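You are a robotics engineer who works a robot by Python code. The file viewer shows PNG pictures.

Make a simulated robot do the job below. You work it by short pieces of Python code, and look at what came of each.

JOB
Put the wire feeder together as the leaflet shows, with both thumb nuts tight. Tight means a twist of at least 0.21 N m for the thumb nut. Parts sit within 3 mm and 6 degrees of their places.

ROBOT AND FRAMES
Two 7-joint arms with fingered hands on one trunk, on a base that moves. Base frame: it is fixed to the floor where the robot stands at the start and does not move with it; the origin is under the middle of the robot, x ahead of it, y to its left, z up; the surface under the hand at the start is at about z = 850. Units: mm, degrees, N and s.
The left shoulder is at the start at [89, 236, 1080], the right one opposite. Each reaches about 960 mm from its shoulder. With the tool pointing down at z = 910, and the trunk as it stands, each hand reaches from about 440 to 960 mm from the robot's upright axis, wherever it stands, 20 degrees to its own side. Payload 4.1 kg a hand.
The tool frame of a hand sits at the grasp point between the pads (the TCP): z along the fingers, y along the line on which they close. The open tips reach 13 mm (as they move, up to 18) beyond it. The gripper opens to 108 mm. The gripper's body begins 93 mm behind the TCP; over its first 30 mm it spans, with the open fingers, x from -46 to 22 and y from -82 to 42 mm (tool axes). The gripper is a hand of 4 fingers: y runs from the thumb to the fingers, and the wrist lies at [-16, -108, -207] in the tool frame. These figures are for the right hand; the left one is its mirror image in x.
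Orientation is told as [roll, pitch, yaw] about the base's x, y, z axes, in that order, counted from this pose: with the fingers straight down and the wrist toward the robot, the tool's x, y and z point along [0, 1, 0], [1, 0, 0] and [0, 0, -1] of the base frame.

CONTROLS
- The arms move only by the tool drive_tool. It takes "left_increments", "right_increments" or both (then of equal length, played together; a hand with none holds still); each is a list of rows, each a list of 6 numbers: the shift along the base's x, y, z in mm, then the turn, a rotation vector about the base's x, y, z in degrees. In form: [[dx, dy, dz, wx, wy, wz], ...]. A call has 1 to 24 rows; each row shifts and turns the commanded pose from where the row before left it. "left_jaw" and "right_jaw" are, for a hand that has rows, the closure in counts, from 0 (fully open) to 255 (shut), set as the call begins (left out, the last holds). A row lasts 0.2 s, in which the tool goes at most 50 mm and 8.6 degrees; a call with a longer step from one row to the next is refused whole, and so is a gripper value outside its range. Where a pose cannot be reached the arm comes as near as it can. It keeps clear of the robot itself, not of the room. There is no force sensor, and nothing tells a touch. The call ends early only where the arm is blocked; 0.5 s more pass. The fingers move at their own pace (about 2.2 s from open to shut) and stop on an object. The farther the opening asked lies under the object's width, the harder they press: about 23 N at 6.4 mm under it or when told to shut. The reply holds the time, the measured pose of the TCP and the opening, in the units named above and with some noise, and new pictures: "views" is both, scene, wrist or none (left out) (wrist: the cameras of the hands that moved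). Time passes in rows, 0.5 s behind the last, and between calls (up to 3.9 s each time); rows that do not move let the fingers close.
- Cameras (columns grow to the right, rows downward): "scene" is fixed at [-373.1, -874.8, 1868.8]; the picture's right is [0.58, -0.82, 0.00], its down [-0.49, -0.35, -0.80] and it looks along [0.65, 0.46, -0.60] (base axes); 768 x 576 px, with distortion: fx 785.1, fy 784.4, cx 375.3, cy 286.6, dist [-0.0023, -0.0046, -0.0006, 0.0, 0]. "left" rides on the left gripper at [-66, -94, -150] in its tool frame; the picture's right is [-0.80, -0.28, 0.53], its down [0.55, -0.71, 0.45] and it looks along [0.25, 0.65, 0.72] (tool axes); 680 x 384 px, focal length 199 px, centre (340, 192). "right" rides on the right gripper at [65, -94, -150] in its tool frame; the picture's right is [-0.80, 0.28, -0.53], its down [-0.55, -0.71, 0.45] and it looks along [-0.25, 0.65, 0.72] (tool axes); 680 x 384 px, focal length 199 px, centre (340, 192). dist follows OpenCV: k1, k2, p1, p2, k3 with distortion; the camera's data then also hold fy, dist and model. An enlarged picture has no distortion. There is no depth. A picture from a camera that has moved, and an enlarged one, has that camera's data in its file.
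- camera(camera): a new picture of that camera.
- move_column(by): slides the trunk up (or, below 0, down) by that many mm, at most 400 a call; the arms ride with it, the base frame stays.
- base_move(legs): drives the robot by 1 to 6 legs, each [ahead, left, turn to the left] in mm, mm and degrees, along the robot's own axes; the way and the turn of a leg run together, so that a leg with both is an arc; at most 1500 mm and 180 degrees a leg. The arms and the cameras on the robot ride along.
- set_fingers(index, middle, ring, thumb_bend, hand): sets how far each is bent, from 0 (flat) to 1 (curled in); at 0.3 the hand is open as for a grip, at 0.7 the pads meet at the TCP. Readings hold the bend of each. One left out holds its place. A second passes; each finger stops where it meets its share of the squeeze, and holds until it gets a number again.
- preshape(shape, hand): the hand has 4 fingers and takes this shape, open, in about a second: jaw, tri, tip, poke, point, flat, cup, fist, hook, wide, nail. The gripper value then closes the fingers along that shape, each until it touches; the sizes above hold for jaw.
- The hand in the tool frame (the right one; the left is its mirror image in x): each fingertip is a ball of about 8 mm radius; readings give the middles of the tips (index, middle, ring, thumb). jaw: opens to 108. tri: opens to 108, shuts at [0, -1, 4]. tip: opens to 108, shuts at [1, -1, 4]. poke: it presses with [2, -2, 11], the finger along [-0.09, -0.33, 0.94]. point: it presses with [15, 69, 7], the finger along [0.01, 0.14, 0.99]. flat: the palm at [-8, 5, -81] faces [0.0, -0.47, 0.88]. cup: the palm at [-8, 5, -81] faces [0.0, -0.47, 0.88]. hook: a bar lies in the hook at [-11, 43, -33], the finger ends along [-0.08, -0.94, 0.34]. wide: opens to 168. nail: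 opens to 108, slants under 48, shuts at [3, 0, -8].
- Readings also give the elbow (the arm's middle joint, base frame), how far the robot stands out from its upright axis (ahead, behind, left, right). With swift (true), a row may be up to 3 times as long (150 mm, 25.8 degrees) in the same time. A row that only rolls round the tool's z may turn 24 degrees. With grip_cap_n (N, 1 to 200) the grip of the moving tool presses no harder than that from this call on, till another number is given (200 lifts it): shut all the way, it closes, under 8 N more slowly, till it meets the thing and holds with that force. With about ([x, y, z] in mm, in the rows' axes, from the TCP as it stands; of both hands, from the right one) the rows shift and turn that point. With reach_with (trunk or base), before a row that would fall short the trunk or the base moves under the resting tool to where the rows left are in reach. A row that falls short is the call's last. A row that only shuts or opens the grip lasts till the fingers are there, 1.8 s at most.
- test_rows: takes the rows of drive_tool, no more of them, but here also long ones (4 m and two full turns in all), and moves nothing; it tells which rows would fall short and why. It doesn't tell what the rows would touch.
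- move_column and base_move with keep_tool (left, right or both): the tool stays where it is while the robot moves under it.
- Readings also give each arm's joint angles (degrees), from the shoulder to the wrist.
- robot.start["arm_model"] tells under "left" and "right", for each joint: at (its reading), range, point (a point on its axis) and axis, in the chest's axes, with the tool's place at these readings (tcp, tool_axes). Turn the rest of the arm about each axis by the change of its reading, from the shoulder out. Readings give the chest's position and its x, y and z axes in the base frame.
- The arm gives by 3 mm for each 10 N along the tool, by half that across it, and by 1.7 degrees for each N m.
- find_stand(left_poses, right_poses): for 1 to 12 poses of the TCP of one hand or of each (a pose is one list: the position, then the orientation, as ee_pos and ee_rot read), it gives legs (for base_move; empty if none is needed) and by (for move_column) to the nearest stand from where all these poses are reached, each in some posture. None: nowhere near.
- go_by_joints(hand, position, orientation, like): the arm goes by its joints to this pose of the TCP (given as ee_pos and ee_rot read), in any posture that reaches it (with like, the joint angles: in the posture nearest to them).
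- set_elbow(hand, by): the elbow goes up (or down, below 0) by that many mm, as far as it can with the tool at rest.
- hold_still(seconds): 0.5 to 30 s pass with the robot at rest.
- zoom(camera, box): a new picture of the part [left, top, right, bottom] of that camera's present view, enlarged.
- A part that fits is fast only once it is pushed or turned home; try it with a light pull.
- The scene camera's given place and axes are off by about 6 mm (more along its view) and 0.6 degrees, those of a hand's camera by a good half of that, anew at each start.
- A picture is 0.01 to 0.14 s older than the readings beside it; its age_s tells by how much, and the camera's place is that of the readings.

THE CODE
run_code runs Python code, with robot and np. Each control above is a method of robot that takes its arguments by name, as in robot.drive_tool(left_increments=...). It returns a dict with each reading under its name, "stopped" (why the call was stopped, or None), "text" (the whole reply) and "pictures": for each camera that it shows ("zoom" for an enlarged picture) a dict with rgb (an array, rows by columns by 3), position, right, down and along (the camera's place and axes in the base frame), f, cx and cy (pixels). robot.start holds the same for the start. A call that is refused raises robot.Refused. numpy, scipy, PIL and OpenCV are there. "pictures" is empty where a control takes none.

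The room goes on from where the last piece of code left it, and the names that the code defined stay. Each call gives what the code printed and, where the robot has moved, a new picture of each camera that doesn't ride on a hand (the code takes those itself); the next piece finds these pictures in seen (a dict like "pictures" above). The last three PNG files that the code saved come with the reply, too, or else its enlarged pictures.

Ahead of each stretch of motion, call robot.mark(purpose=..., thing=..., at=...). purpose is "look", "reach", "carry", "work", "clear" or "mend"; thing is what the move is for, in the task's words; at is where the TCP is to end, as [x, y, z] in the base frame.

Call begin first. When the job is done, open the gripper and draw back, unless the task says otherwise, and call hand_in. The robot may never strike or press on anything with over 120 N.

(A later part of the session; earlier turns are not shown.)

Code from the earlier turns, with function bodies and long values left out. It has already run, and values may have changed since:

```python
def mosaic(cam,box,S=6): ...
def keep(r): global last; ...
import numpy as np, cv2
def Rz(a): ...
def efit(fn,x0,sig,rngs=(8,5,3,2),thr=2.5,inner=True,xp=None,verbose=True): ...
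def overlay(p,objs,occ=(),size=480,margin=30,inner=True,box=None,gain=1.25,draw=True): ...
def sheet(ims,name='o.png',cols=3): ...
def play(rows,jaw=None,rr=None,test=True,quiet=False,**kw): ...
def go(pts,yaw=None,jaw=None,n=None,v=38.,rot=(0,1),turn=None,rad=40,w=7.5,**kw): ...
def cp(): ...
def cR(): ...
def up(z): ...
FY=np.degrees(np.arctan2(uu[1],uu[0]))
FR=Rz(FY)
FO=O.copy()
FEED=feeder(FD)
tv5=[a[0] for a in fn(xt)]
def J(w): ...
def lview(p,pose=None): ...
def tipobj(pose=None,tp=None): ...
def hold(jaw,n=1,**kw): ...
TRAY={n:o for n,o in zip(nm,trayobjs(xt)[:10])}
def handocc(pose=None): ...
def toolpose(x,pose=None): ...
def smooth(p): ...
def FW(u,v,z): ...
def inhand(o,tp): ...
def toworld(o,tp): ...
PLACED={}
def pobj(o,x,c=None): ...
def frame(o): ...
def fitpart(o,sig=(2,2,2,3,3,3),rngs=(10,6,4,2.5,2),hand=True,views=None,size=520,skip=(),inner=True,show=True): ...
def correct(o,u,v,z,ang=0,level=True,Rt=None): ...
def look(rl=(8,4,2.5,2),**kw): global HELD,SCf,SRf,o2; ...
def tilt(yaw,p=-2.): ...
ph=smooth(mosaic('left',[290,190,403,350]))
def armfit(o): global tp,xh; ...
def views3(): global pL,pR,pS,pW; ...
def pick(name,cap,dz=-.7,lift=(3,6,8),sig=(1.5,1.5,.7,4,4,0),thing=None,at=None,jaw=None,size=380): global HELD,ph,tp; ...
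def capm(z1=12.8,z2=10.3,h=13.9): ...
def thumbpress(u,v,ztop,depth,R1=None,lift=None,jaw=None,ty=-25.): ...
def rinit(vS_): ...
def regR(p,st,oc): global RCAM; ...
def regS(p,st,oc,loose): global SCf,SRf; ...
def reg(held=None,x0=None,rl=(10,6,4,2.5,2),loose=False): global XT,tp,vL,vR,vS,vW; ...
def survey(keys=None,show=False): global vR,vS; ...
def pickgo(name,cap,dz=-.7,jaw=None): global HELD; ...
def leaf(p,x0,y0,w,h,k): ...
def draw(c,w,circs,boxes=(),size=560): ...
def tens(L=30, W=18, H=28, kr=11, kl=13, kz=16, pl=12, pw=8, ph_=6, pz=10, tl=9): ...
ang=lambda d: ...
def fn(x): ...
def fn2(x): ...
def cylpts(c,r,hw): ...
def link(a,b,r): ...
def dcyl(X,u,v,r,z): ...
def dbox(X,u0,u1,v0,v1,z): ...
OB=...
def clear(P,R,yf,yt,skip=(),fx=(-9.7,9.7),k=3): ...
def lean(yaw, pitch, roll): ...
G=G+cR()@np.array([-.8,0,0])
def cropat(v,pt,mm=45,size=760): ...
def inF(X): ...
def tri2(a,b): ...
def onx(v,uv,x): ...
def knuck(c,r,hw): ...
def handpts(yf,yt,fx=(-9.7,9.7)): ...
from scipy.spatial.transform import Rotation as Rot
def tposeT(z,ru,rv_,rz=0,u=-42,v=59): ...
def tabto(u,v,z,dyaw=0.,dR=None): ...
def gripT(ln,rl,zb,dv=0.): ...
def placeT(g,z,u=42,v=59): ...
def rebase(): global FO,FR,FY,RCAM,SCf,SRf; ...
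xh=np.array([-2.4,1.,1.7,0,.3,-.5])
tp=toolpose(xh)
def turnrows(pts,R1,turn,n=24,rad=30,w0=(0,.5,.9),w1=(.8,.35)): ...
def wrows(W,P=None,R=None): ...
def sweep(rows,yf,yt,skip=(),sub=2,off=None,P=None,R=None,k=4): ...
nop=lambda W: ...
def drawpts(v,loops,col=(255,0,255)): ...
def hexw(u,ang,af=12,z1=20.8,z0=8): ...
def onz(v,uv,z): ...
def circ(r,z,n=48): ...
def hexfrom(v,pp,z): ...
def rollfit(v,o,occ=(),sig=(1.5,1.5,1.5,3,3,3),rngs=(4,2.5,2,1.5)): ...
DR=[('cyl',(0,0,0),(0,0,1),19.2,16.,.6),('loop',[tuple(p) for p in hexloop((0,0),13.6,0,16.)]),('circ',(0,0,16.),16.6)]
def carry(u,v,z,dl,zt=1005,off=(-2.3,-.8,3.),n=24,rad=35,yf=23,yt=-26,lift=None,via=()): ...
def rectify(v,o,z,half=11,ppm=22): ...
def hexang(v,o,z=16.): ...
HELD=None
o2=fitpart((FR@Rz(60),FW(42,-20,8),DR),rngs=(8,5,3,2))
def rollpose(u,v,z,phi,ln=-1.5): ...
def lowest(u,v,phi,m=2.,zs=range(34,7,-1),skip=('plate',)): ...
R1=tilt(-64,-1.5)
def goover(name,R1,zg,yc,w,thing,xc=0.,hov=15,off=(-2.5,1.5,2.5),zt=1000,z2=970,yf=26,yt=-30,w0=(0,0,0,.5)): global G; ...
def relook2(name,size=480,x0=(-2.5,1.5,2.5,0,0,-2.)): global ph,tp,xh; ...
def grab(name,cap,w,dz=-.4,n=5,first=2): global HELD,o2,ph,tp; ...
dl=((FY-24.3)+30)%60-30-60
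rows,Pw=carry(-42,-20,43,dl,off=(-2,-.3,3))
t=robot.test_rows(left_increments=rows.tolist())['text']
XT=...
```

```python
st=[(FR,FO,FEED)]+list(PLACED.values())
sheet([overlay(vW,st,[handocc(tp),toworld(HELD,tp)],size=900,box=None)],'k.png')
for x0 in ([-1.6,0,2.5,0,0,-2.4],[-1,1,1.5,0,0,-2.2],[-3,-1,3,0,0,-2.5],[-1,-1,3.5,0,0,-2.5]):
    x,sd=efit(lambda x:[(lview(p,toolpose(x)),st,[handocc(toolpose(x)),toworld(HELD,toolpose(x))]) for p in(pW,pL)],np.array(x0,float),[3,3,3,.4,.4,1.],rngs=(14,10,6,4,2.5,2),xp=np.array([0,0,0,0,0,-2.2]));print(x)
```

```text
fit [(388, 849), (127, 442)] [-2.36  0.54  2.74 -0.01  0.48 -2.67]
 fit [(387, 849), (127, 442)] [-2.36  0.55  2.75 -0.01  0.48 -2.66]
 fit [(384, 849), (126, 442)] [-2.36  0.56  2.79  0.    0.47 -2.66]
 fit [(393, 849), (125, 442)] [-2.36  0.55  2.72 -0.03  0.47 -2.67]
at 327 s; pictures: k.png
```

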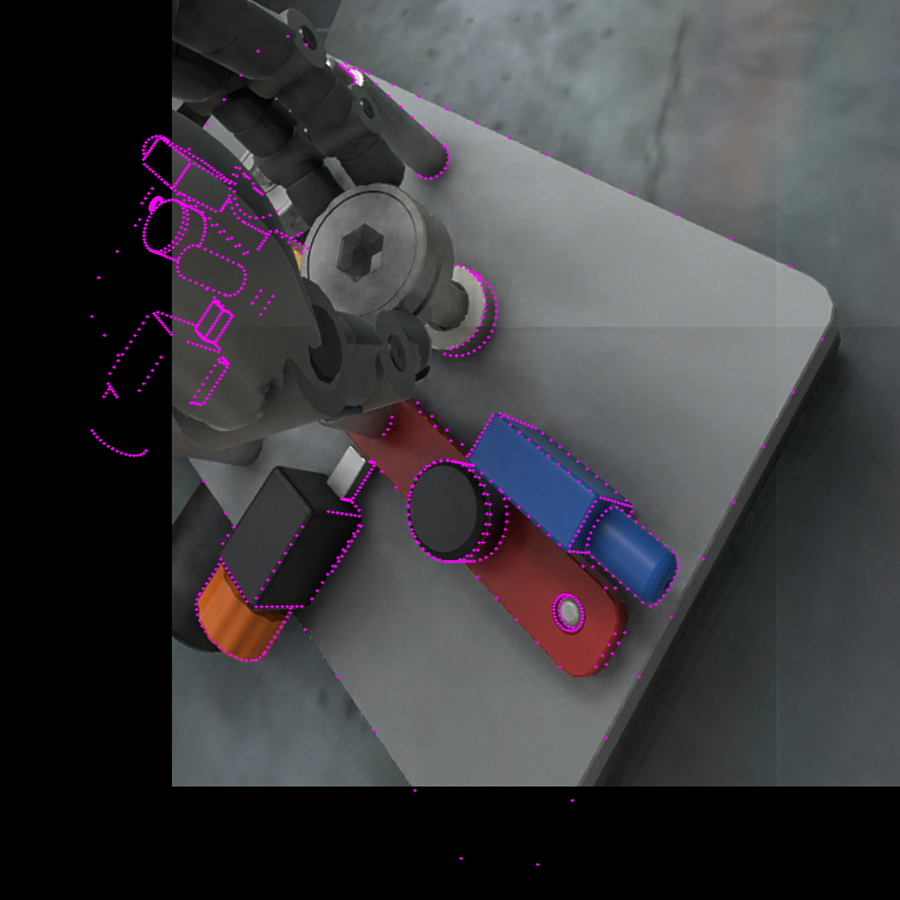

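```python
for z in (26,17,12,8):
    P,R=correct(o2,-42,-20,z,ang=60.2);Rt_=R@cR().T@tp[1];print(z,clear(P+XT[:3],Rt_,22.5,-25,k=3),clear(P+XT[:3],Rt_,26,-29,k=3))
P,R=correct(o2,-42,-20,26.5,ang=60.2)
go([np.r_[P[:2],cp()[2]-4],P],yaw=R,n=4,rad=2,rot=(0,.5))
look(rl=(6,4,2.5,2),rngs=(6,4,2.5,2));print(clear(tp[0],tp[1],22.5,-25));hexang(vL,o2)
```

```text
26 [('pinF', 8.1), ('guideL', 8.4), ('postF', 9.0)] [('guideL', 5.1), ('postF', 7.7), ('pinF', 7.9)]
17 [('postF', 6.9), ('pinF', 7.5), ('guideL', 8.2)] [('guideL', 4.7), ('postF', 6.2), ('pinF', 6.8)]
12 [('postF', 4.9), ('guideL', 6.7), ('pinF', 7.5)] [('guideL', 3.8), ('postF', 4.6), ('pinF', 6.4)]
8 [('postF', 4.5), ('guideL', 5.2), ('pinF', 7.5)] [('guideL', 2.3), ('postF', 4.5), ('pinF', 6.4)]
t328.0  cmd[ 502.3 -463.7  940.8] yaw -142.1 err[-2.  -1.   1.7] open 30.2 tips [[-9.4, 23.6, 4.5], [8.9, 23.9, 4.1], [1.6, -25.1, 3.6]] q [87, 10, -73, 65, 122, -80, -78] 
 fit [(327, 649), (106, 280)] tool-cmd [-2.15  0.02  4.14  0.16  0.78 -2.58] sd [0.04 0.07 0.13]
 fit [(913, 1200)] scene [ 0. -0. -0. -0.  0. -0.] fit [(1050, 1408)] right [ 0.45 -0.45 -0.74 -0.   -0.03  0.02]
 fit [(6, 14), (35, 45), (53, 80)] d [-0.02  0.35  0.09  1.46  0.33  0.09] sd [0.08 0.05 0.09 0.45 0.36 1.38] 
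  pose in feeder [-41.67 -19.06  27.89] [ 1.19  0.27 60.31]
  in hand [ 1.58 -0.47 15.9 ]
[('guideL', 9.2), ('pinF', 9.4), ('postF', 9.9)]
[[ 0.74 -3.46  0.81  0.51  1.99 -0.57]
 [ 1.35  1.69  1.74  1.46  1.09  0.85]
 [ 6.7   6.67  6.69  6.9   6.83  6.71]] mean -0.13
at 328 s; pictures: scene, o.png
```

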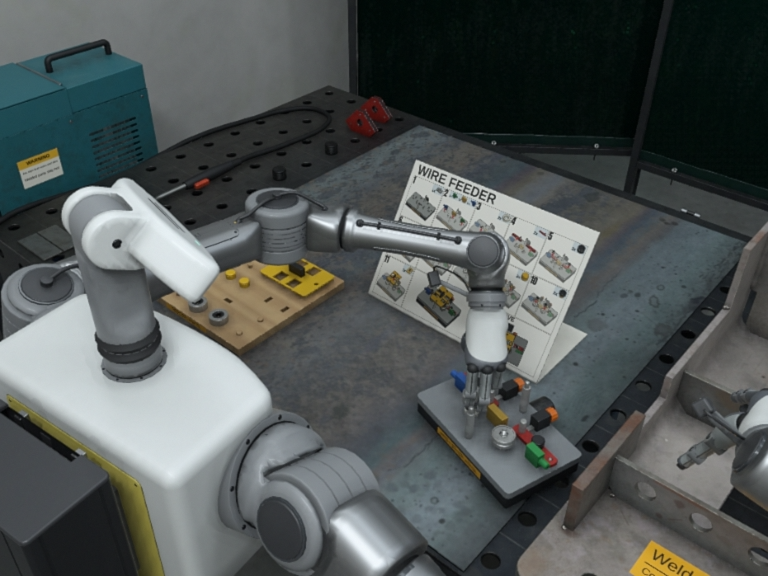

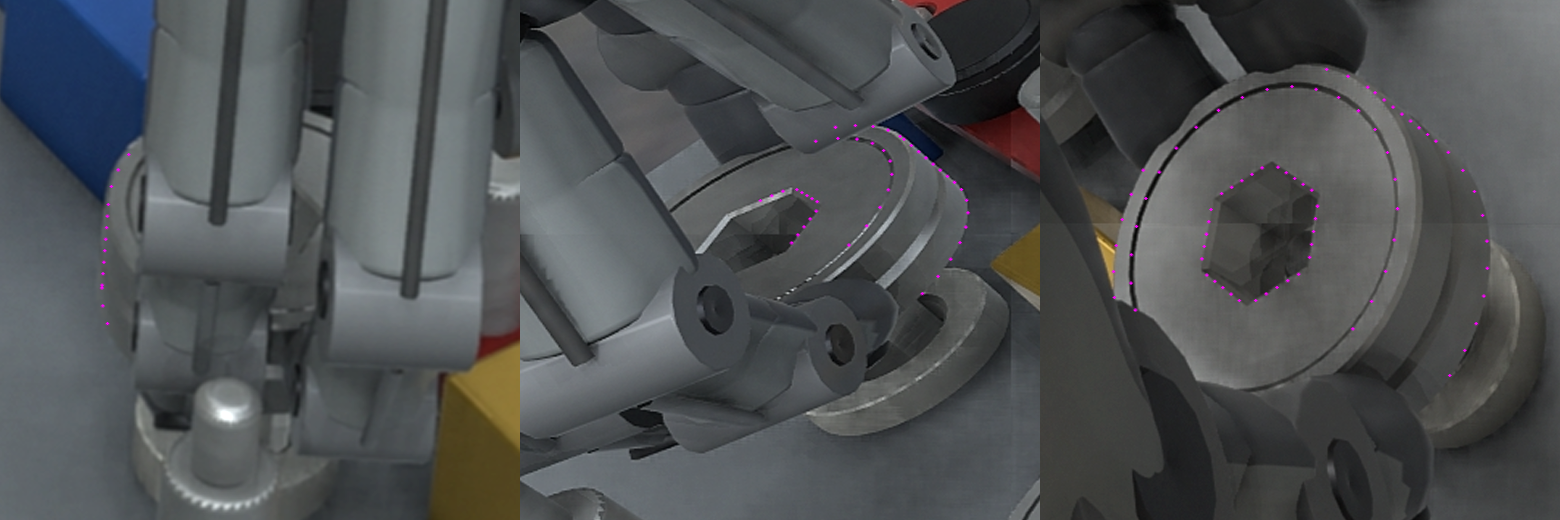

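```python
P0,R=correct(o2,-41.9,-19.8,25,ang=60.2,level=False);P1=P0-up(16.5)
go([P0,P1],n=7,rad=1)
look(rl=(6,4,2.5,2),rngs=(8,5,3,2));print(clear(tp[0],tp[1],22.5,-25))
```

```text
t329.9  cmd[ 501.7 -463.2  921.4] yaw -142.1 err[-0.8  0.7  1.8] open 30.6 tips [[-9.4, 23.6, 4.5], [9.1, 22.7, 5.5], [2.3, -25.2, 2.8]] q [85, 10, -73, 64, 121, -79, -79] 
 fit [(277, 425), (81, 160)] tool-cmd [-2.19  0.41  4.33 -0.14  0.52 -2.6 ] sd [0.03 0.06 0.13]
 fit [(858, 1130)] scene [ 0.01 -0.01 -0.    0.    0.    0.01] fit [(985, 1287)] right [ 0.52 -0.45 -0.79  0.   -0.03  0.01]
 fit [(7, 13), (28, 39), (48, 71)] d [-0.06  0.15 -0.08  0.93  0.57 -0.11] sd [0.09 0.05 0.1  0.48 0.43 1.51] 
  pose in feeder [-42.36 -19.58   8.63] [ 2.47  0.66 60.17]
  in hand [ 1.77 -0.77 15.97]
[('postF', 4.0), ('guideL', 5.3), ('pinF', 6.9)]
at 330 s; pictures: scene, o.png
```

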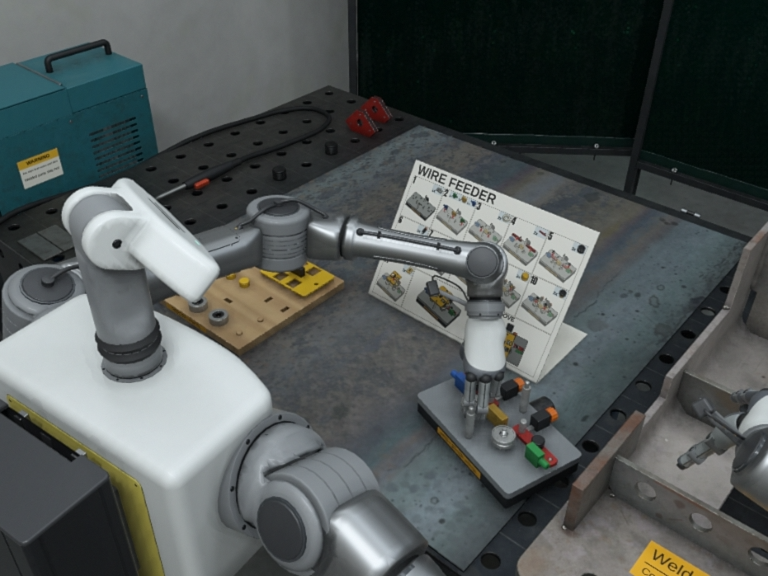

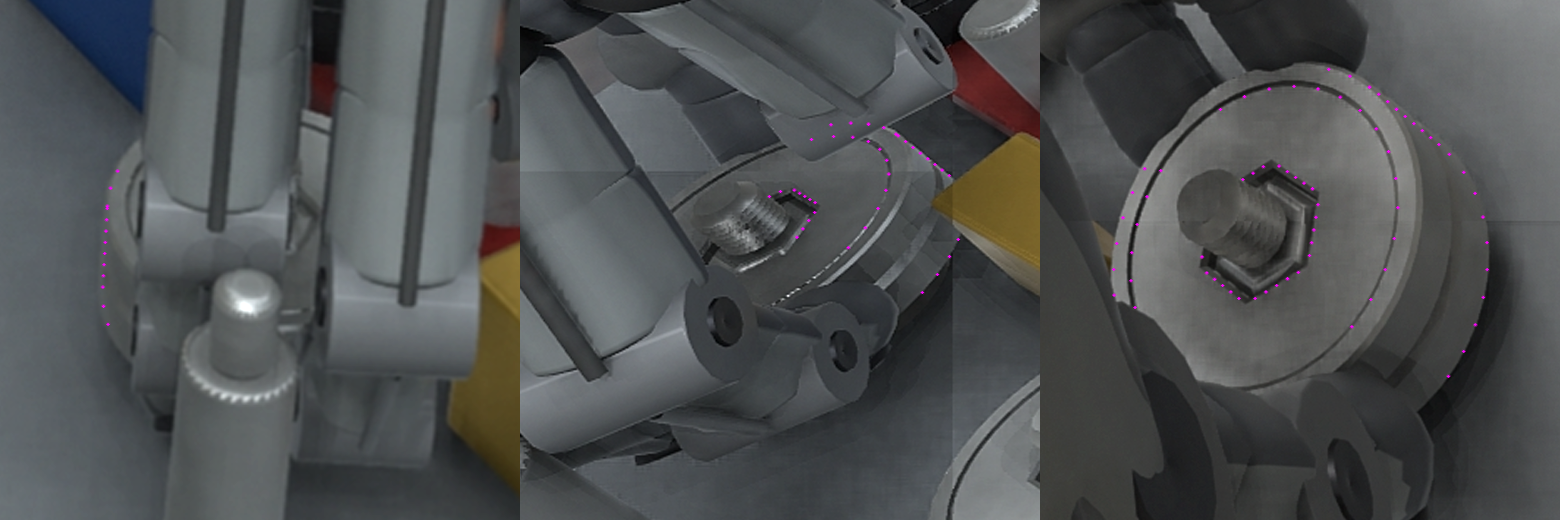

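```python
PLACED['drL']=(FR@Rz(60),FW(-42.2,-19.8,8.4),DR)
OB['drL']=('c',-42,-20,19.2,24.3);OB['bcR']=('c',80,20,11,24.5) if OB['bcR'][0]=='c' else OB['bcR'];print(OB['bcR'],OB['bcL'],OB['guideR'])
def rollpose(u,v,z,phi,ln=-1.5):
    R=lean(FY+phi,ln,0);return FW(u,v,z)-R@np.array([0,-1.,16.6]),R
for u,ph_ in ((42,(-25,-20,-15,-10,-5,0,5)),(-42,(35,40,45,50,55,60,70,180,190))):
    print(u,[(phi,)+lowest(u,20,phi,m=1.5,zs=range(30,7,-1)) for phi in ph_])
print(robot.start['arm_model']['left'].keys() if isinstance(robot.start['arm_model']['left'],dict) else '')
print([j['range'] for j in robot.start['arm_model']['left']['joints']] if 'joints' in robot.start['arm_model']['left'] else robot.start['arm_model']['left'])
```

```text
('c', 80, 20, 11, 24.5) ('c', -80, 20, 11, 23.5) ('b', 81, 111, -7, 7, 28)
42 [(-25, 27, 'postB'), (-20, 24, 'bcR'), (-15, 24, 'bcR'), (-10, 24, 'bcR'), (-5, 24, 'bcR'), (0, 24, 'bcR'), (5, 24, 'bcR')]
-42 [(35, 28, 'pinB'), (40, 26, 'pinB'), (45, 25, 'tL'), (50, 25, 'tL'), (55, 25, 'tL'), (60, 25, 'tL'), (70, 25, 'tL'), (180, 23, 'bcL'), (190, 23, 'bcL')]
dict_keys(['at', 'range', 'point', 'axis', 'slides', 'tcp', 'tool_axes'])
{'at': [62.36, 48.84, -37.19, 120.55, 52.49, -104.19, 65.13], 'range': [[-66.0, 170.0], [-23.0, 147.0], [-147.0, 147.0], [2.0, 144.0], [-164.0, 164.0], [-115.0, 115.0], [-172.0, 172.0]], 'point': [[65.5, 166.3, 0.5], [84.7, 236.5, 11.7], [171.5, 307.4, -13.6], [394.3, 452.3, -60.2], [443.7, 365.7, -13.2], [530.0, 195.7, 122.1], [563.4, 195.7, 78.4]], 'axis': [[0.0012, -0.9555, -0.2949], [0.4604, -0.2613, 0.8484], [-0.7551, -0.6178, 0.2195], [0.0936, -0.4329, -0.8966], [-0.175, 0.8793, -0.4429], [-0.7205, -0.421, -0.5511], [-0.6077, 0.0003, 0.7942]], 'slides': [False, False, False, False, False, False, False], 'tcp': [639.7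, 179.4, -84.1], 'tool_axes': [[-0.0001, 1.0, -0.0005], [1.0, 0.0002, 0.0074], [0.0074, -0.0005, -1.0]]}
at 330 s; pictures: none, as the robot has not moved
```

```python
PR=[('cyl',(0,0,0),(0,0,1),19.1,16.3,.7),('circ',(0,0,16.3),11.7)]
for k in('pr1','pr2'):
    TRAY[k]=(np.eye(3),TRAY[k][1],PR)
    v=cropat(tv5[1],TRAY[k][1]+up(16),24,380)
v=cropat(tv5[1],TRAY['pr1'][1]+up(16),24,380);cc=TRAY['pr1'][1]+up(16.3)
print([np.linalg.norm(onz(v,(p[0]-760,p[1]),cc[2])-cc).round(1) for p in ((852,180),(1059,210),(945,89),(968,297),(890,180),(1013,205),(795,180),(1127,230))])
R1=tilt(-125,-1.5)
rows=goover('pr2',R1,871+12.8+3.8,-1.,50,'pressure roll',hov=21,off=(-1.5,0,2))
print(sweep(rows,26,-29));t=robot.test_rows(left_increments=rows.tolist())['text'];print(t[:300])
```

```text
[np.float64(11.7), np.float64(12.2), np.float64(12.2), np.float64(12.1), np.float64(7.1), np.float64(7.2), np.float64(19.0), np.float64(19.2)]
max 31.164512385950836 6.5
max step 31.2 0.93
[('drL', (0.5, 0)), ('guideL', (2.2, 0)), ('pinF', (5.7, 0)), ('postF', (7.8, 1))]
[('drL', (0.5, 0)), ('guideL', (3.0, 0)), ('pinF', (5.7, 0)), ('postF', (7.8, 1))]
every row is in reach
left fingertips at the last pose, as now bent (base frame): [[432.0, 78.0, 904.0], [447.0, 67.0, 904.0], [479.0, 79.0, 979.0], [470.0, 109.0, 905.0]]
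at 330 s; pictures: scene
```

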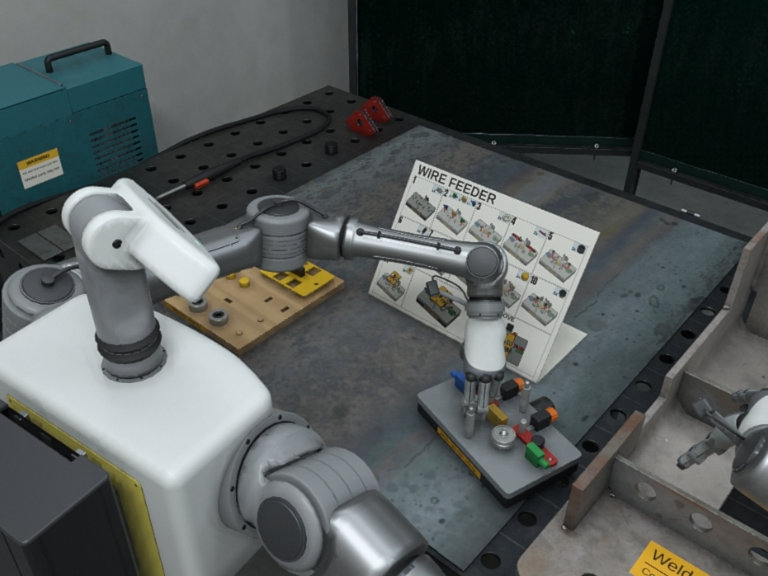

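```python
PR=[('cyl',(0,0,0),(0,0,1),19.1,16.3,.7),('circ',(0,0,16.3),12.05),('circ',(0,0,16.3),7.15)]
for k in('pr1','pr2'): TRAY[k]=(np.eye(3),TRAY[k][1],PR)
robot.mark(purpose='clear',thing='left drive roll',at=(cp()+up(70)).round().tolist())
hold(J(40),n=1,grip_cap_n=200,quiet=True);HELD=None
robot.mark(purpose='reach',thing='pressure roll',at=G.round().tolist())
play(rows);relook2('pr2',x0=(-1.5,0,2,0,0,-2.3))
```

```text
t336.9  cmd[455.2  91.2 906.6] yaw -125.0 err[-1.8  0.8  1.5] open 37.4 tips [[-10.2, 27.1, 5.2], [9.0, 27.5, 4.8], [1.7, -26.6, 2.7]] q [62, 76, -71, 96, 129, -83, -102] 
 fit [(204, 227), (97, 112)] tool-cmd [-3.   -0.22  0.29  0.15 -0.08 -2.55  0.07  0.52] [0.17 0.1  0.26]
at 337 s; pictures: scene, o.png
```

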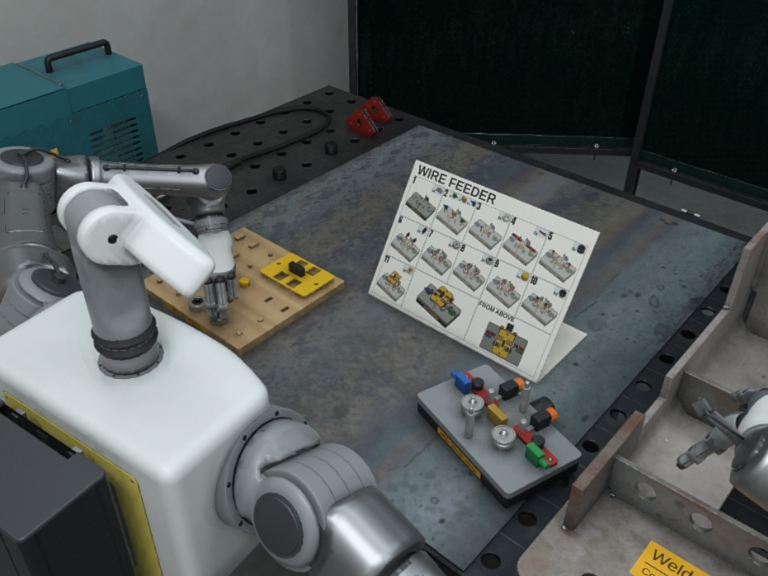

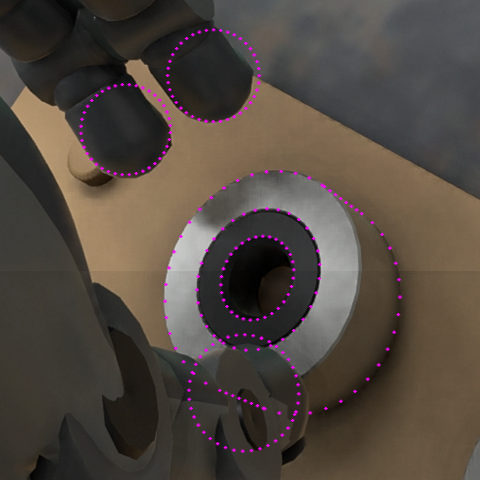

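```python
v=lview(ph,tp);print(TRAY['pr2'][1])
cvv=cropat(v,TRAY['pr2'][1]+up(10),60,600)
hsv=cvv['rgb'];sheet([hsv],'k.png')
G=np.r_[TRAY['pr2'][1][:2],G[2]]-np.r_[(cR()@np.array([0,-1,4.]))[:2],0]
print([ (k,np.linalg.norm(np.array(p[:2])-G[:2]).round()) for k,p in (('G',G),)])
```

```text
[454.29  92.46 871.  ]
[('G', np.float64(0.0))]
at 337 s; pictures: k.png
```

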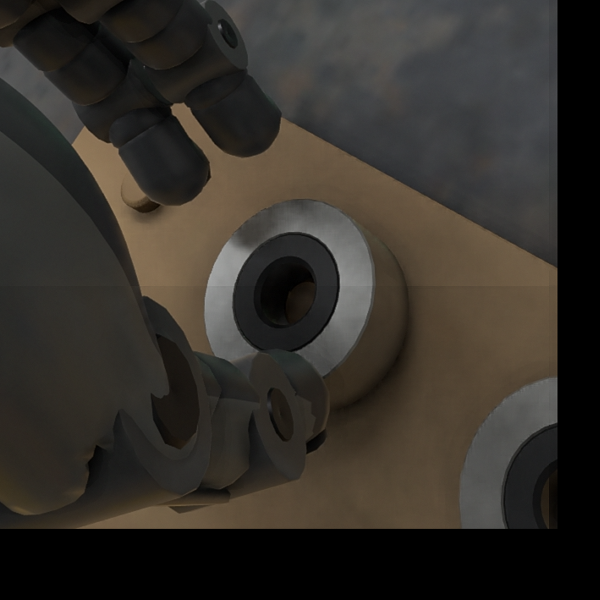

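```python
pg=onz(cvv,(143,203),872);d=cR().T@(pg-G);print('peg in tool',d)
assert np.hypot(max(abs(d[0])-18,0),max(abs(d[1]-30)-10,0))>9
xh[2]=.9
grab('pr2',12,50,dz=-.2)
```

```text
peg in tool [32.38 49.52 16.9 ]
t339.9  cmd[456.8  91.9 886.5] yaw -125.0 err[-0.9 -1.2  2.5] open 31.8 tips [[-9.6, 23.6, 4.3], [8.4, 22.5, 3.5], [2.0, -24.5, 2.6]] q [61, 75, -72, 94, 128, -82, -103] 
 fit [(84, 94)] moved [-0.31 -0.97  1.15  0.1  -0.29 -0.  ] in hand [-1.02 -1.28 15.23]
at 340 s; pictures: scene, o.png
```

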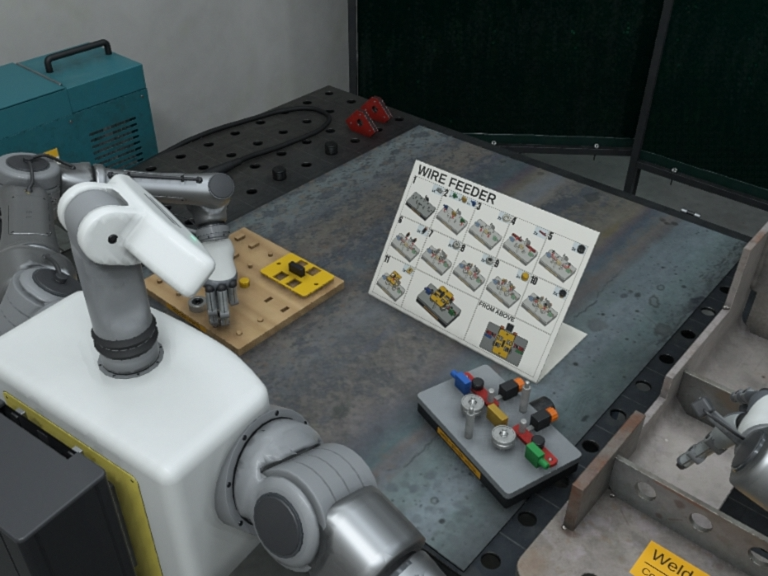

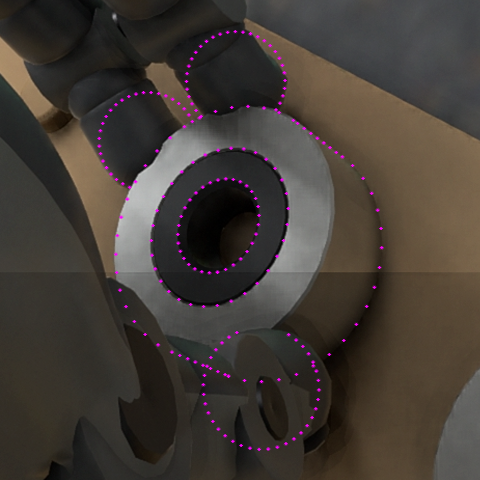

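```python
survey(['armL','armR','drL','drR'])
def pinpos(k):
    o=PLACED[k];p=[q for q in o[2] if q[0]=='cyl'][0];return inF(o[1]+o[0]@(np.array(p[1],float)+up(p[4])))
print(PLACED['armR'][2],pinpos('armR'),pinpos('armL'))
rows,Pw=carry(42.2,20.1,40,5.5,off=(-1.5,-.8,3))
t=robot.test_rows(left_increments=rows.tolist())['text'];print(t[:100])
if t.startswith('every row'):
    robot.mark(purpose='carry',thing='pressure roll to the right arm pin',at=(Pw-up(16)).round().tolist())
    play(rows);XT=np.array([-1.5,-.8,3,0,0,-2.4]);look(rl=(12,8,4,2.5,2),rngs=(8,5,3,2),sig=(2,2,2,2,2,.01));print(clear(tp[0],tp[1],22,-25))
```

```text
fit [(199, 240)] scene [ 0.07  0.04 -0.09  0.02 -0.    0.01] fit [(203, 244)] right [ 0.33  0.16 -0.65 -0.02 -0.02 -0.01]
feeder moved [ 0.15 -0.42 -0.36] [-0.02 -0.07 -0.01]
 fit [(59, 72), (97, 109)] armL [-79.64  19.88   0.41] [  0.2    0.25 178.96]
 fit [(77, 98), (91, 112)] armR [80.42 20.2   0.31] [ 0.4  -0.2   0.32]
 fit [(88, 106), (90, 108)] drL [-42.25 -19.67   8.51] [ 1.04  0.45 60.  ]
 fit [(80, 112), (78, 113)] drR [ 42.18 -20.07   8.25] [ 0.5  -1.29 59.68]
[('cyl', (-38, 0, 7.8), (0, 0, 1), 6, 25.2, 1.5), ('obox', (-52, -9.9, 0), (42, 9.9, 7.8)), ('circ', (0, 0, 7.8), 6.2), ('circ', (32, 0, 7.8), 3.42), ('seg', (-46, -9.9, 0.3), (36, -9.9, 0.3), 14), ('seg', (-46, -9.9, 7.5), (36, -9.9, 7.5), 14), ('seg', (-46, 9.9, 0.3), (36, 9.9, 0.3), 14), ('seg', (-46, 9.9, 7.5), (36, 9.9, 7.5), 14), ('seg', (-52, -4, 0.3), (-52, 4, 0.3), 4), ('seg', (-52, -4, 7.5), (-52, 4, 7.5), 4), ('seg', (42, -4, 0.3), (42, 4, 0.3), 4), ('seg', (42, -4, 7.5), (42, 4, 7.5), 4)] [42.3  19.76 33.17] [-41.51  19.07  33.24]
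max 36.89617499171513 6.5
max step 36.9 0.28
[('guideR', (16.5, 23)), ('pinB', (16.6, 23)), ('postB', (16.8, 23)), ('pinF', (31.2, 18))]
every row is in reach
left fingertips at the last pose, as now bent (base frame): [[482.0, -573.0, 9
t346.0  cmd[ 505.1 -557.7  953.4] yaw -119.5 err[-2.1 -1.4  1.8] open 30.8 tips [[-9.6, 23.6, 4.3], [8.4, 22.5, 3.5], [2.0, -24.5, 2.6]] q [90, 3, -73, 60, 118, -64, -57] 
 fit [(655, 856), (183, 296)] tool-cmd [-2.55 -1.23  3.14 -0.05  0.38 -2.69] sd [0.04 0.04 0.07]
 fit [(960, 1258)] scene [-0.01  0.01 -0.    0.    0.    0.01] fit [(854, 1161)] right [ 0.42 -0.41 -0.63 -0.01 -0.01  0.  ]
 fit [(47, 60), (67, 92)] d [ 0.67  0.49 -1.11 -0.69 -0.54 -0.  ] sd [0.07 0.06 0.09 0.38 0.38 0.01] 
  pose in feeder [43.88 19.6  39.03] [ -0.9   -1.19 119.12]
  in hand [-0.53 -0.61 16.35]
[('pinB', 15.5), ('postB', 16.6), ('guideR', 17.0)]
at 346 s; pictures: scene, o.png
```

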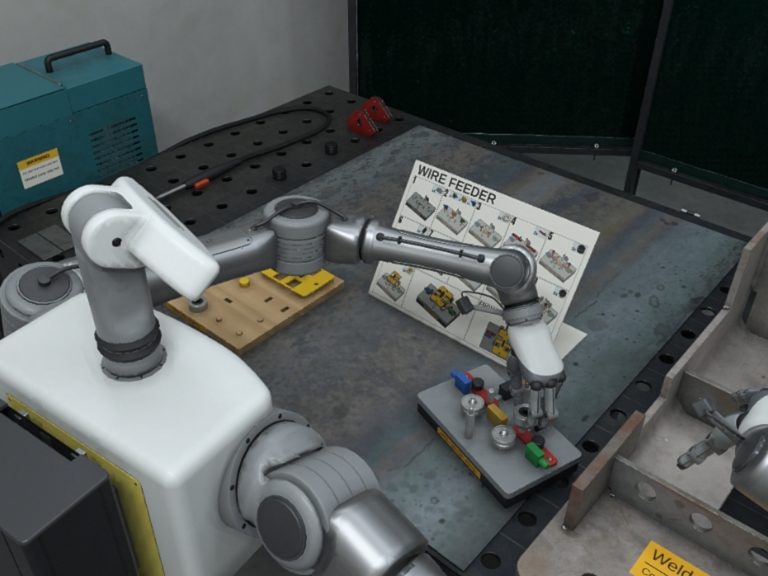

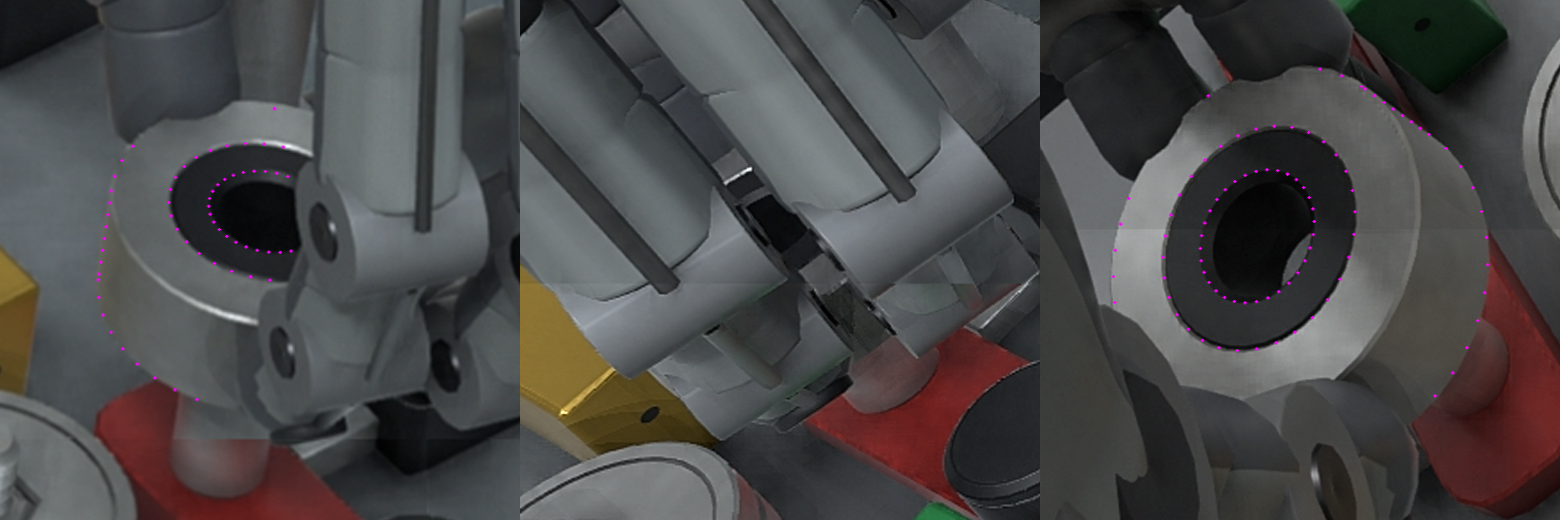

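```python
ang0=frame(o2)[1][2]
for z in (26,24,22):
    P,R=correct(o2,42.3,19.85,z,ang=ang0);Rt_=R@cR().T@tp[1];print(z,clear(P+XT[:3],Rt_,23,-24.5,k=3),clear(P+XT[:3],Rt_,27,-28,k=3))
P,R=correct(o2,42.3,19.85,35.5,ang=ang0)
play(wrows([(P,R,2),(P-up(11.5),None,5)]))
look(rl=(6,4,2.5,2),rngs=(8,5,3,2),sig=(2,2,2,2,2,.01));print(clear(tp[0],tp[1],23,-24.5))
```

```text
26 [('bcR', 3.6), ('guideR', 8.9), ('rpinR', 11.1)] [('bcR', 3.6), ('guideR', 5.0), ('postB', 12.3)]
24 [('bcR', 1.6), ('guideR', 8.6), ('rpinR', 10.6)] [('bcR', 1.6), ('guideR', 4.6), ('postB', 12.3)]
22 [('bcR', -0.4), ('guideR', 8.6), ('rpinR', 10.3)] [('bcR', -0.4), ('guideR', 4.6), ('brass', 11.9)]
t347.9  cmd[ 505.6 -556.6  938.4] yaw -119.5 err[-2.   0.8  2.4] open 30.7 tips [[-9.6, 23.6, 4.3], [8.4, 22.5, 3.5], [2.0, -24.5, 2.6]] q [89, 3, -74, 61, 116, -63, -57] 
 fit [(599, 792), (159, 284)] tool-cmd [-3.45 -0.15  2.96 -0.12  0.57 -2.71] sd [0.03 0.03 0.06]
 fit [(894, 1172)] scene [ 0.01  0.    0.    0.    0.   -0.  ] fit [(777, 1058)] right [ 0.31 -0.6  -0.63  0.02 -0.03 -0.01]
 fit [(50, 61), (69, 92)] d [-0.07 -0.08  0.2   0.12  0.16 -0.  ] sd [0.08 0.05 0.09 0.36 0.39 0.01] 
  pose in feeder [41.64 18.51 24.02] [  0.03  -0.02 119.09]
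  in hand [-0.6  -0.69 16.15]
[('bcR', 1.5), ('guideR', 9.1), ('rpinR', 11.1)]
at 348 s; pictures: scene, o.png
```

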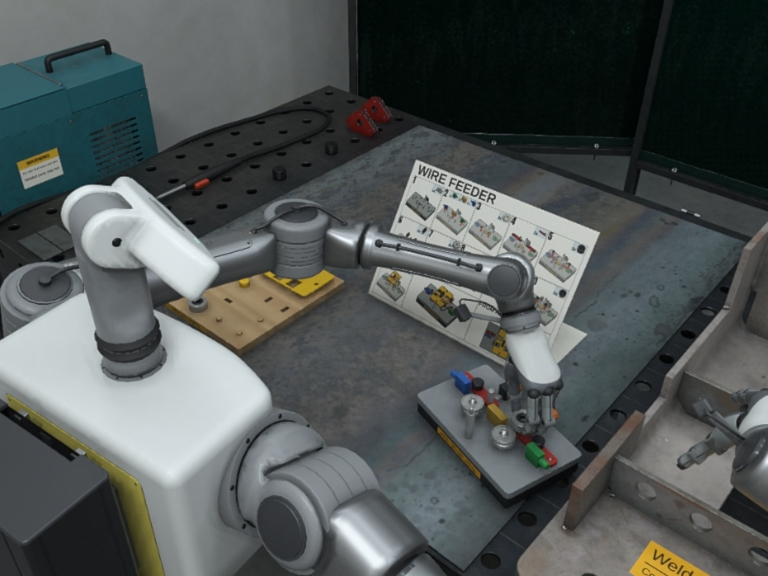

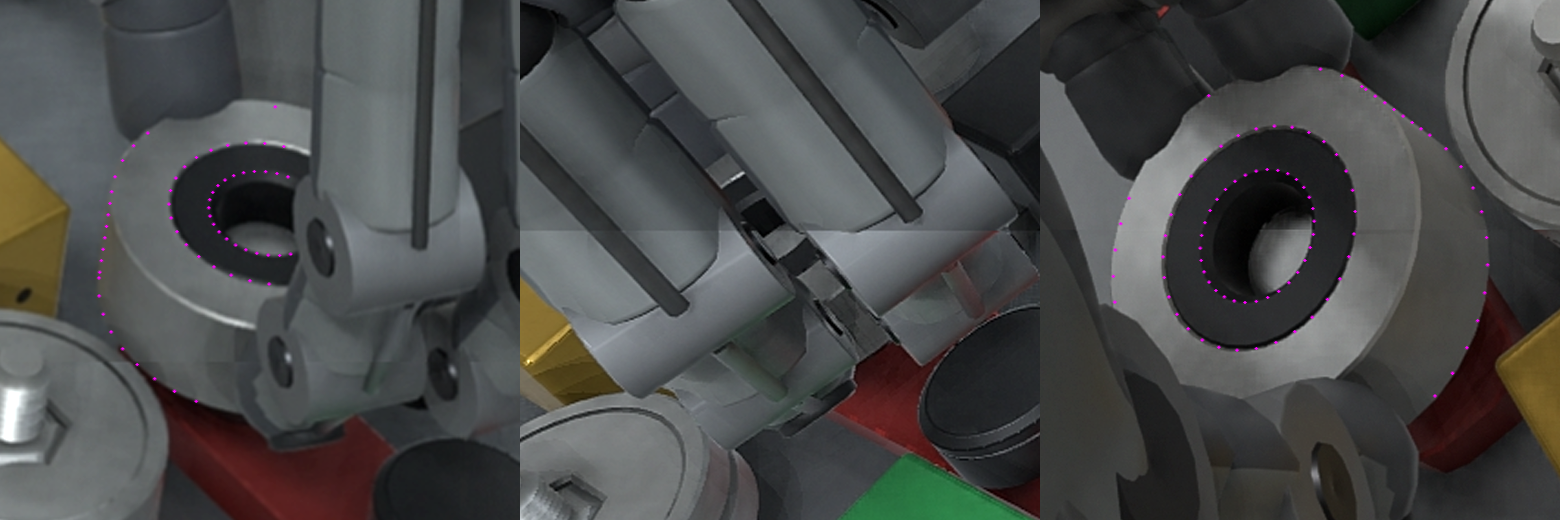

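```python
V=FR[:,1];U=FR[:,0]
play([np.r_[V*1.6+U*.4,0,0,0]],quiet=True)
robot.mark(purpose='clear',thing='right pressure roll',at=(cp()+up(60)).round().tolist())
hold(J(40),n=1,grip_cap_n=200,quiet=True);HELD=None
views3();reg(None,x0=XT,rl=(6,4,2.5,2));o2=fitpart((FR,FW(42,19.5,8),PR),rngs=(10,6,4,2.5,2),sig=(2,2,2,2,2,.01))
```

```text
fit [(656, 933), (206, 393)] tool-cmd [-2.85  1.12  3.01 -0.1   0.52 -2.69] sd [0.03 0.03 0.06]
 fit [(906, 1177)] scene [ 0.   -0.    0.    0.   -0.    0.01] fit [(766, 1063)] right [ 0.4  -0.39 -0.7   0.01 -0.03  0.  ]
 fit [(36, 51), (3, 3), (63, 84)] d [ 0.3   0.09  0.32 -0.02 -1.29 -0.  ] sd [0.08 0.07 0.1  0.45 0.4  0.01] 
  pose in feeder [42.52 19.59  8.32] [-0.02 -1.29 -0.  ]
at 350 s; pictures: scene, o.png
```

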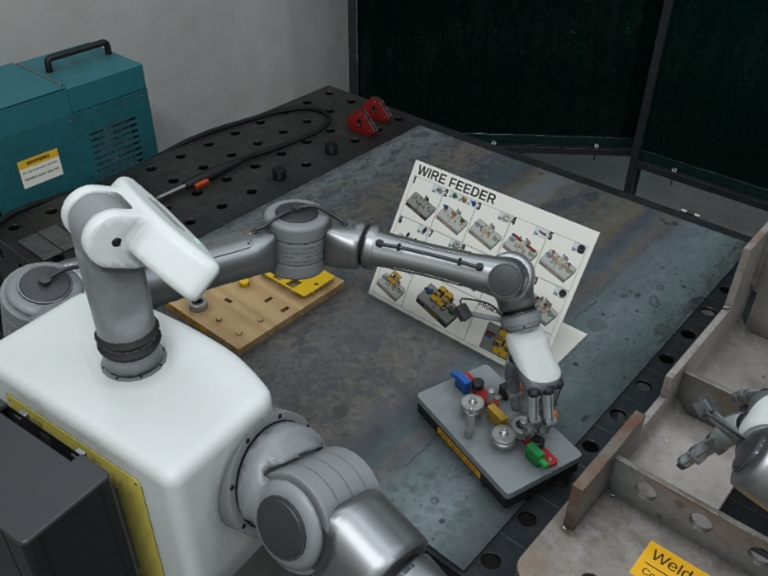

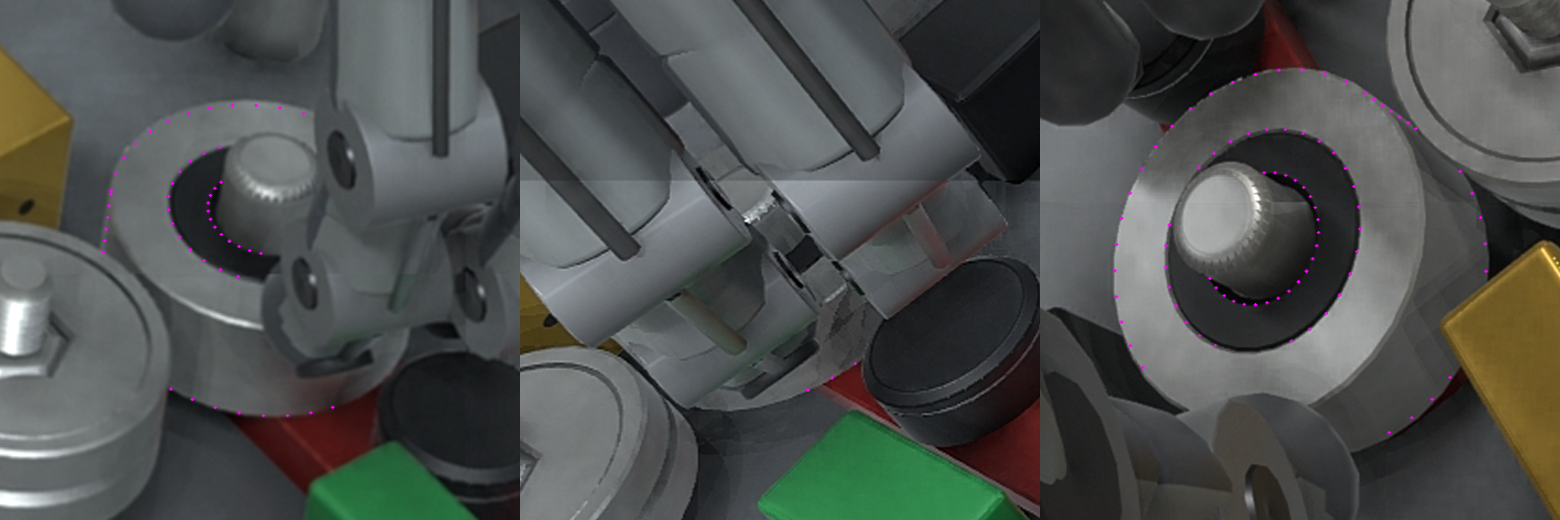

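```python
PLACED['prR']=o2;OB['prR']=('c',42.3,19.7,19.2,24.5)
R1=tilt(-75,-1.5)
rows=goover('pr1',R1,871+12.8+3.8,-1.,50,'pressure roll',hov=21,off=(-2,0,1.5),yf=27,yt=-28)
t=robot.test_rows(left_increments=rows.tolist())['text'];print(t[:100])
if t.startswith('every row'):
    robot.mark(purpose='reach',thing='second pressure roll',at=G.round().tolist())
    play(rows);relook2('pr1',x0=(-2,0,1.5,0,0,-2.4))
```

```text
max 37.77007457141254 6.5
max step 37.8 2.42
[('bcR', (5.1, 0)), ('guideR', (6.8, 0)), ('prR', (9.8, 0)), ('pinB', (17.5, 1))]
every row is in reach
left fingertips at the last pose, as now bent (base frame): [[457.0, 128.0, 90
t355.8  cmd[463.6 156.8 907.1] yaw -75.0 err[-3.  -0.9  1.1] open 38.0 tips [[-9.3, 26.8, 5.1], [8.1, 27.1, 3.9], [2.8, -27.4, 3.3]] q [60, 91, -78, 100, 137, -52, -78] 
 fit [(98, 118), (97, 120)] tool-cmd [-2.93  0.17 -0.75 -0.24 -0.21 -3.05  0.18 -0.18] [0.34 0.34 0.35]
at 356 s; pictures: scene, o.png
```

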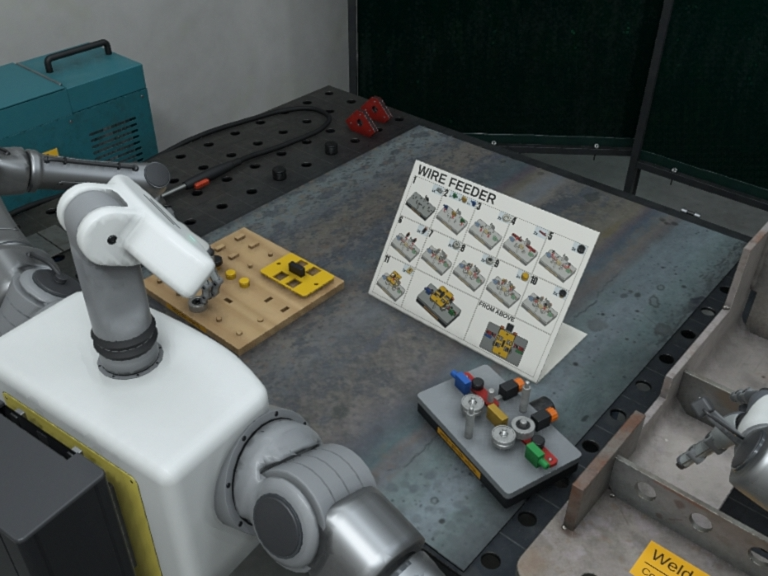

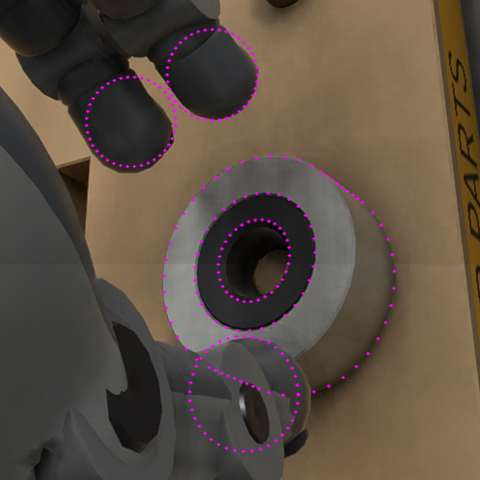

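```python
xh[2]=.7;G=np.r_[TRAY['pr1'][1][:2],G[2]]-np.r_[(cR()@np.array([0,-1,4.]))[:2],0]
grab('pr1',12,50,dz=-.2)
print(last['left_opening'])
o2=(o2[0],o2[1]-up(1.),o2[2]);HELD=inhand(o2,tp)
rows,Pw=carry(-41.6,19.4,41,19.,off=(-2.5,0,3))
t=robot.test_rows(left_increments=rows.tolist())['text'];print(t[:100])
if t.startswith('every row') and 28<last['left_opening']<35:
    robot.mark(purpose='carry',thing='pressure roll to the left arm pin',at=(Pw-up(16)).round().tolist())
    play(rows);XT=np.array([-2.5,0,3,0,0,-2.4]);look(rl=(12,8,4,2.5,2),rngs=(8,5,3,2),sig=(2,2,2,2,2,.01));print(clear(tp[0],tp[1],22,-25))
```

```text
t358.4  cmd[464.7 156.4 886.7] yaw -75.0 err[-4.1  0.4  1.3] open 31.5 tips [[-10.3, 22.5, 5.0], [10.4, 24.0, 4.0], [2.1, -24.8, 3.3]] q [58, 89, -78, 98, 137, -51, -79] 
 fit [(65, 94)] moved [-0.05  0.54  0.59  0.07 -0.25 -0.  ] in hand [ 0.37 -1.07 15.79]
31.5
max 36.32963941459796 6.5
max step 36.3 0.98
[('pinB', (13.3, 23)), ('postB', (15.0, 23)), ('thrL', (15.1, 23)), ('rpinL', (51.0, 21))]
every row is in reach
left fingertips at the last pose, as now bent (base frame): [[539.0, -505.0, 9
t364.3  cmd[ 538.8 -480.9  956. ] yaw -56.0 err[-2.8 -0.7  1.1] open 31.1 tips [[-9.7, 22.4, 3.8], [10.4, 24.0, 4.0], [2.1, -24.8, 3.3]] q [84, 23, -85, 100, 56, -48, 48] 
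 fit [(968, 1205), (289, 461)] tool-cmd [-2.36 -0.01  3.27 -0.24  0.23 -2.46] sd [0.04 0.03 0.06]
 fit [(1075, 1379)] scene [-0.02  0.01 -0.   -0.01 -0.   -0.01] fit [(979, 1371)] right [ 0.45 -0.46 -0.82  0.01 -0.03  0.01]
 fit [(76, 92), (68, 96), (58, 92)] d [-0.42  0.51  0.24  0.38 -0.02  0.  ] sd [0.05 0.06 0.07 0.35 0.34 0.01] 
  pose in feeder [-41.99  19.98  41.51] [  0.08  -0.5  133.35]
  in hand [ 1.04 -0.86 16.55]
[('pinB', 14.3), ('postB', 14.4), ('thrL', 16.5)]
at 364 s; pictures: scene, o.png
```

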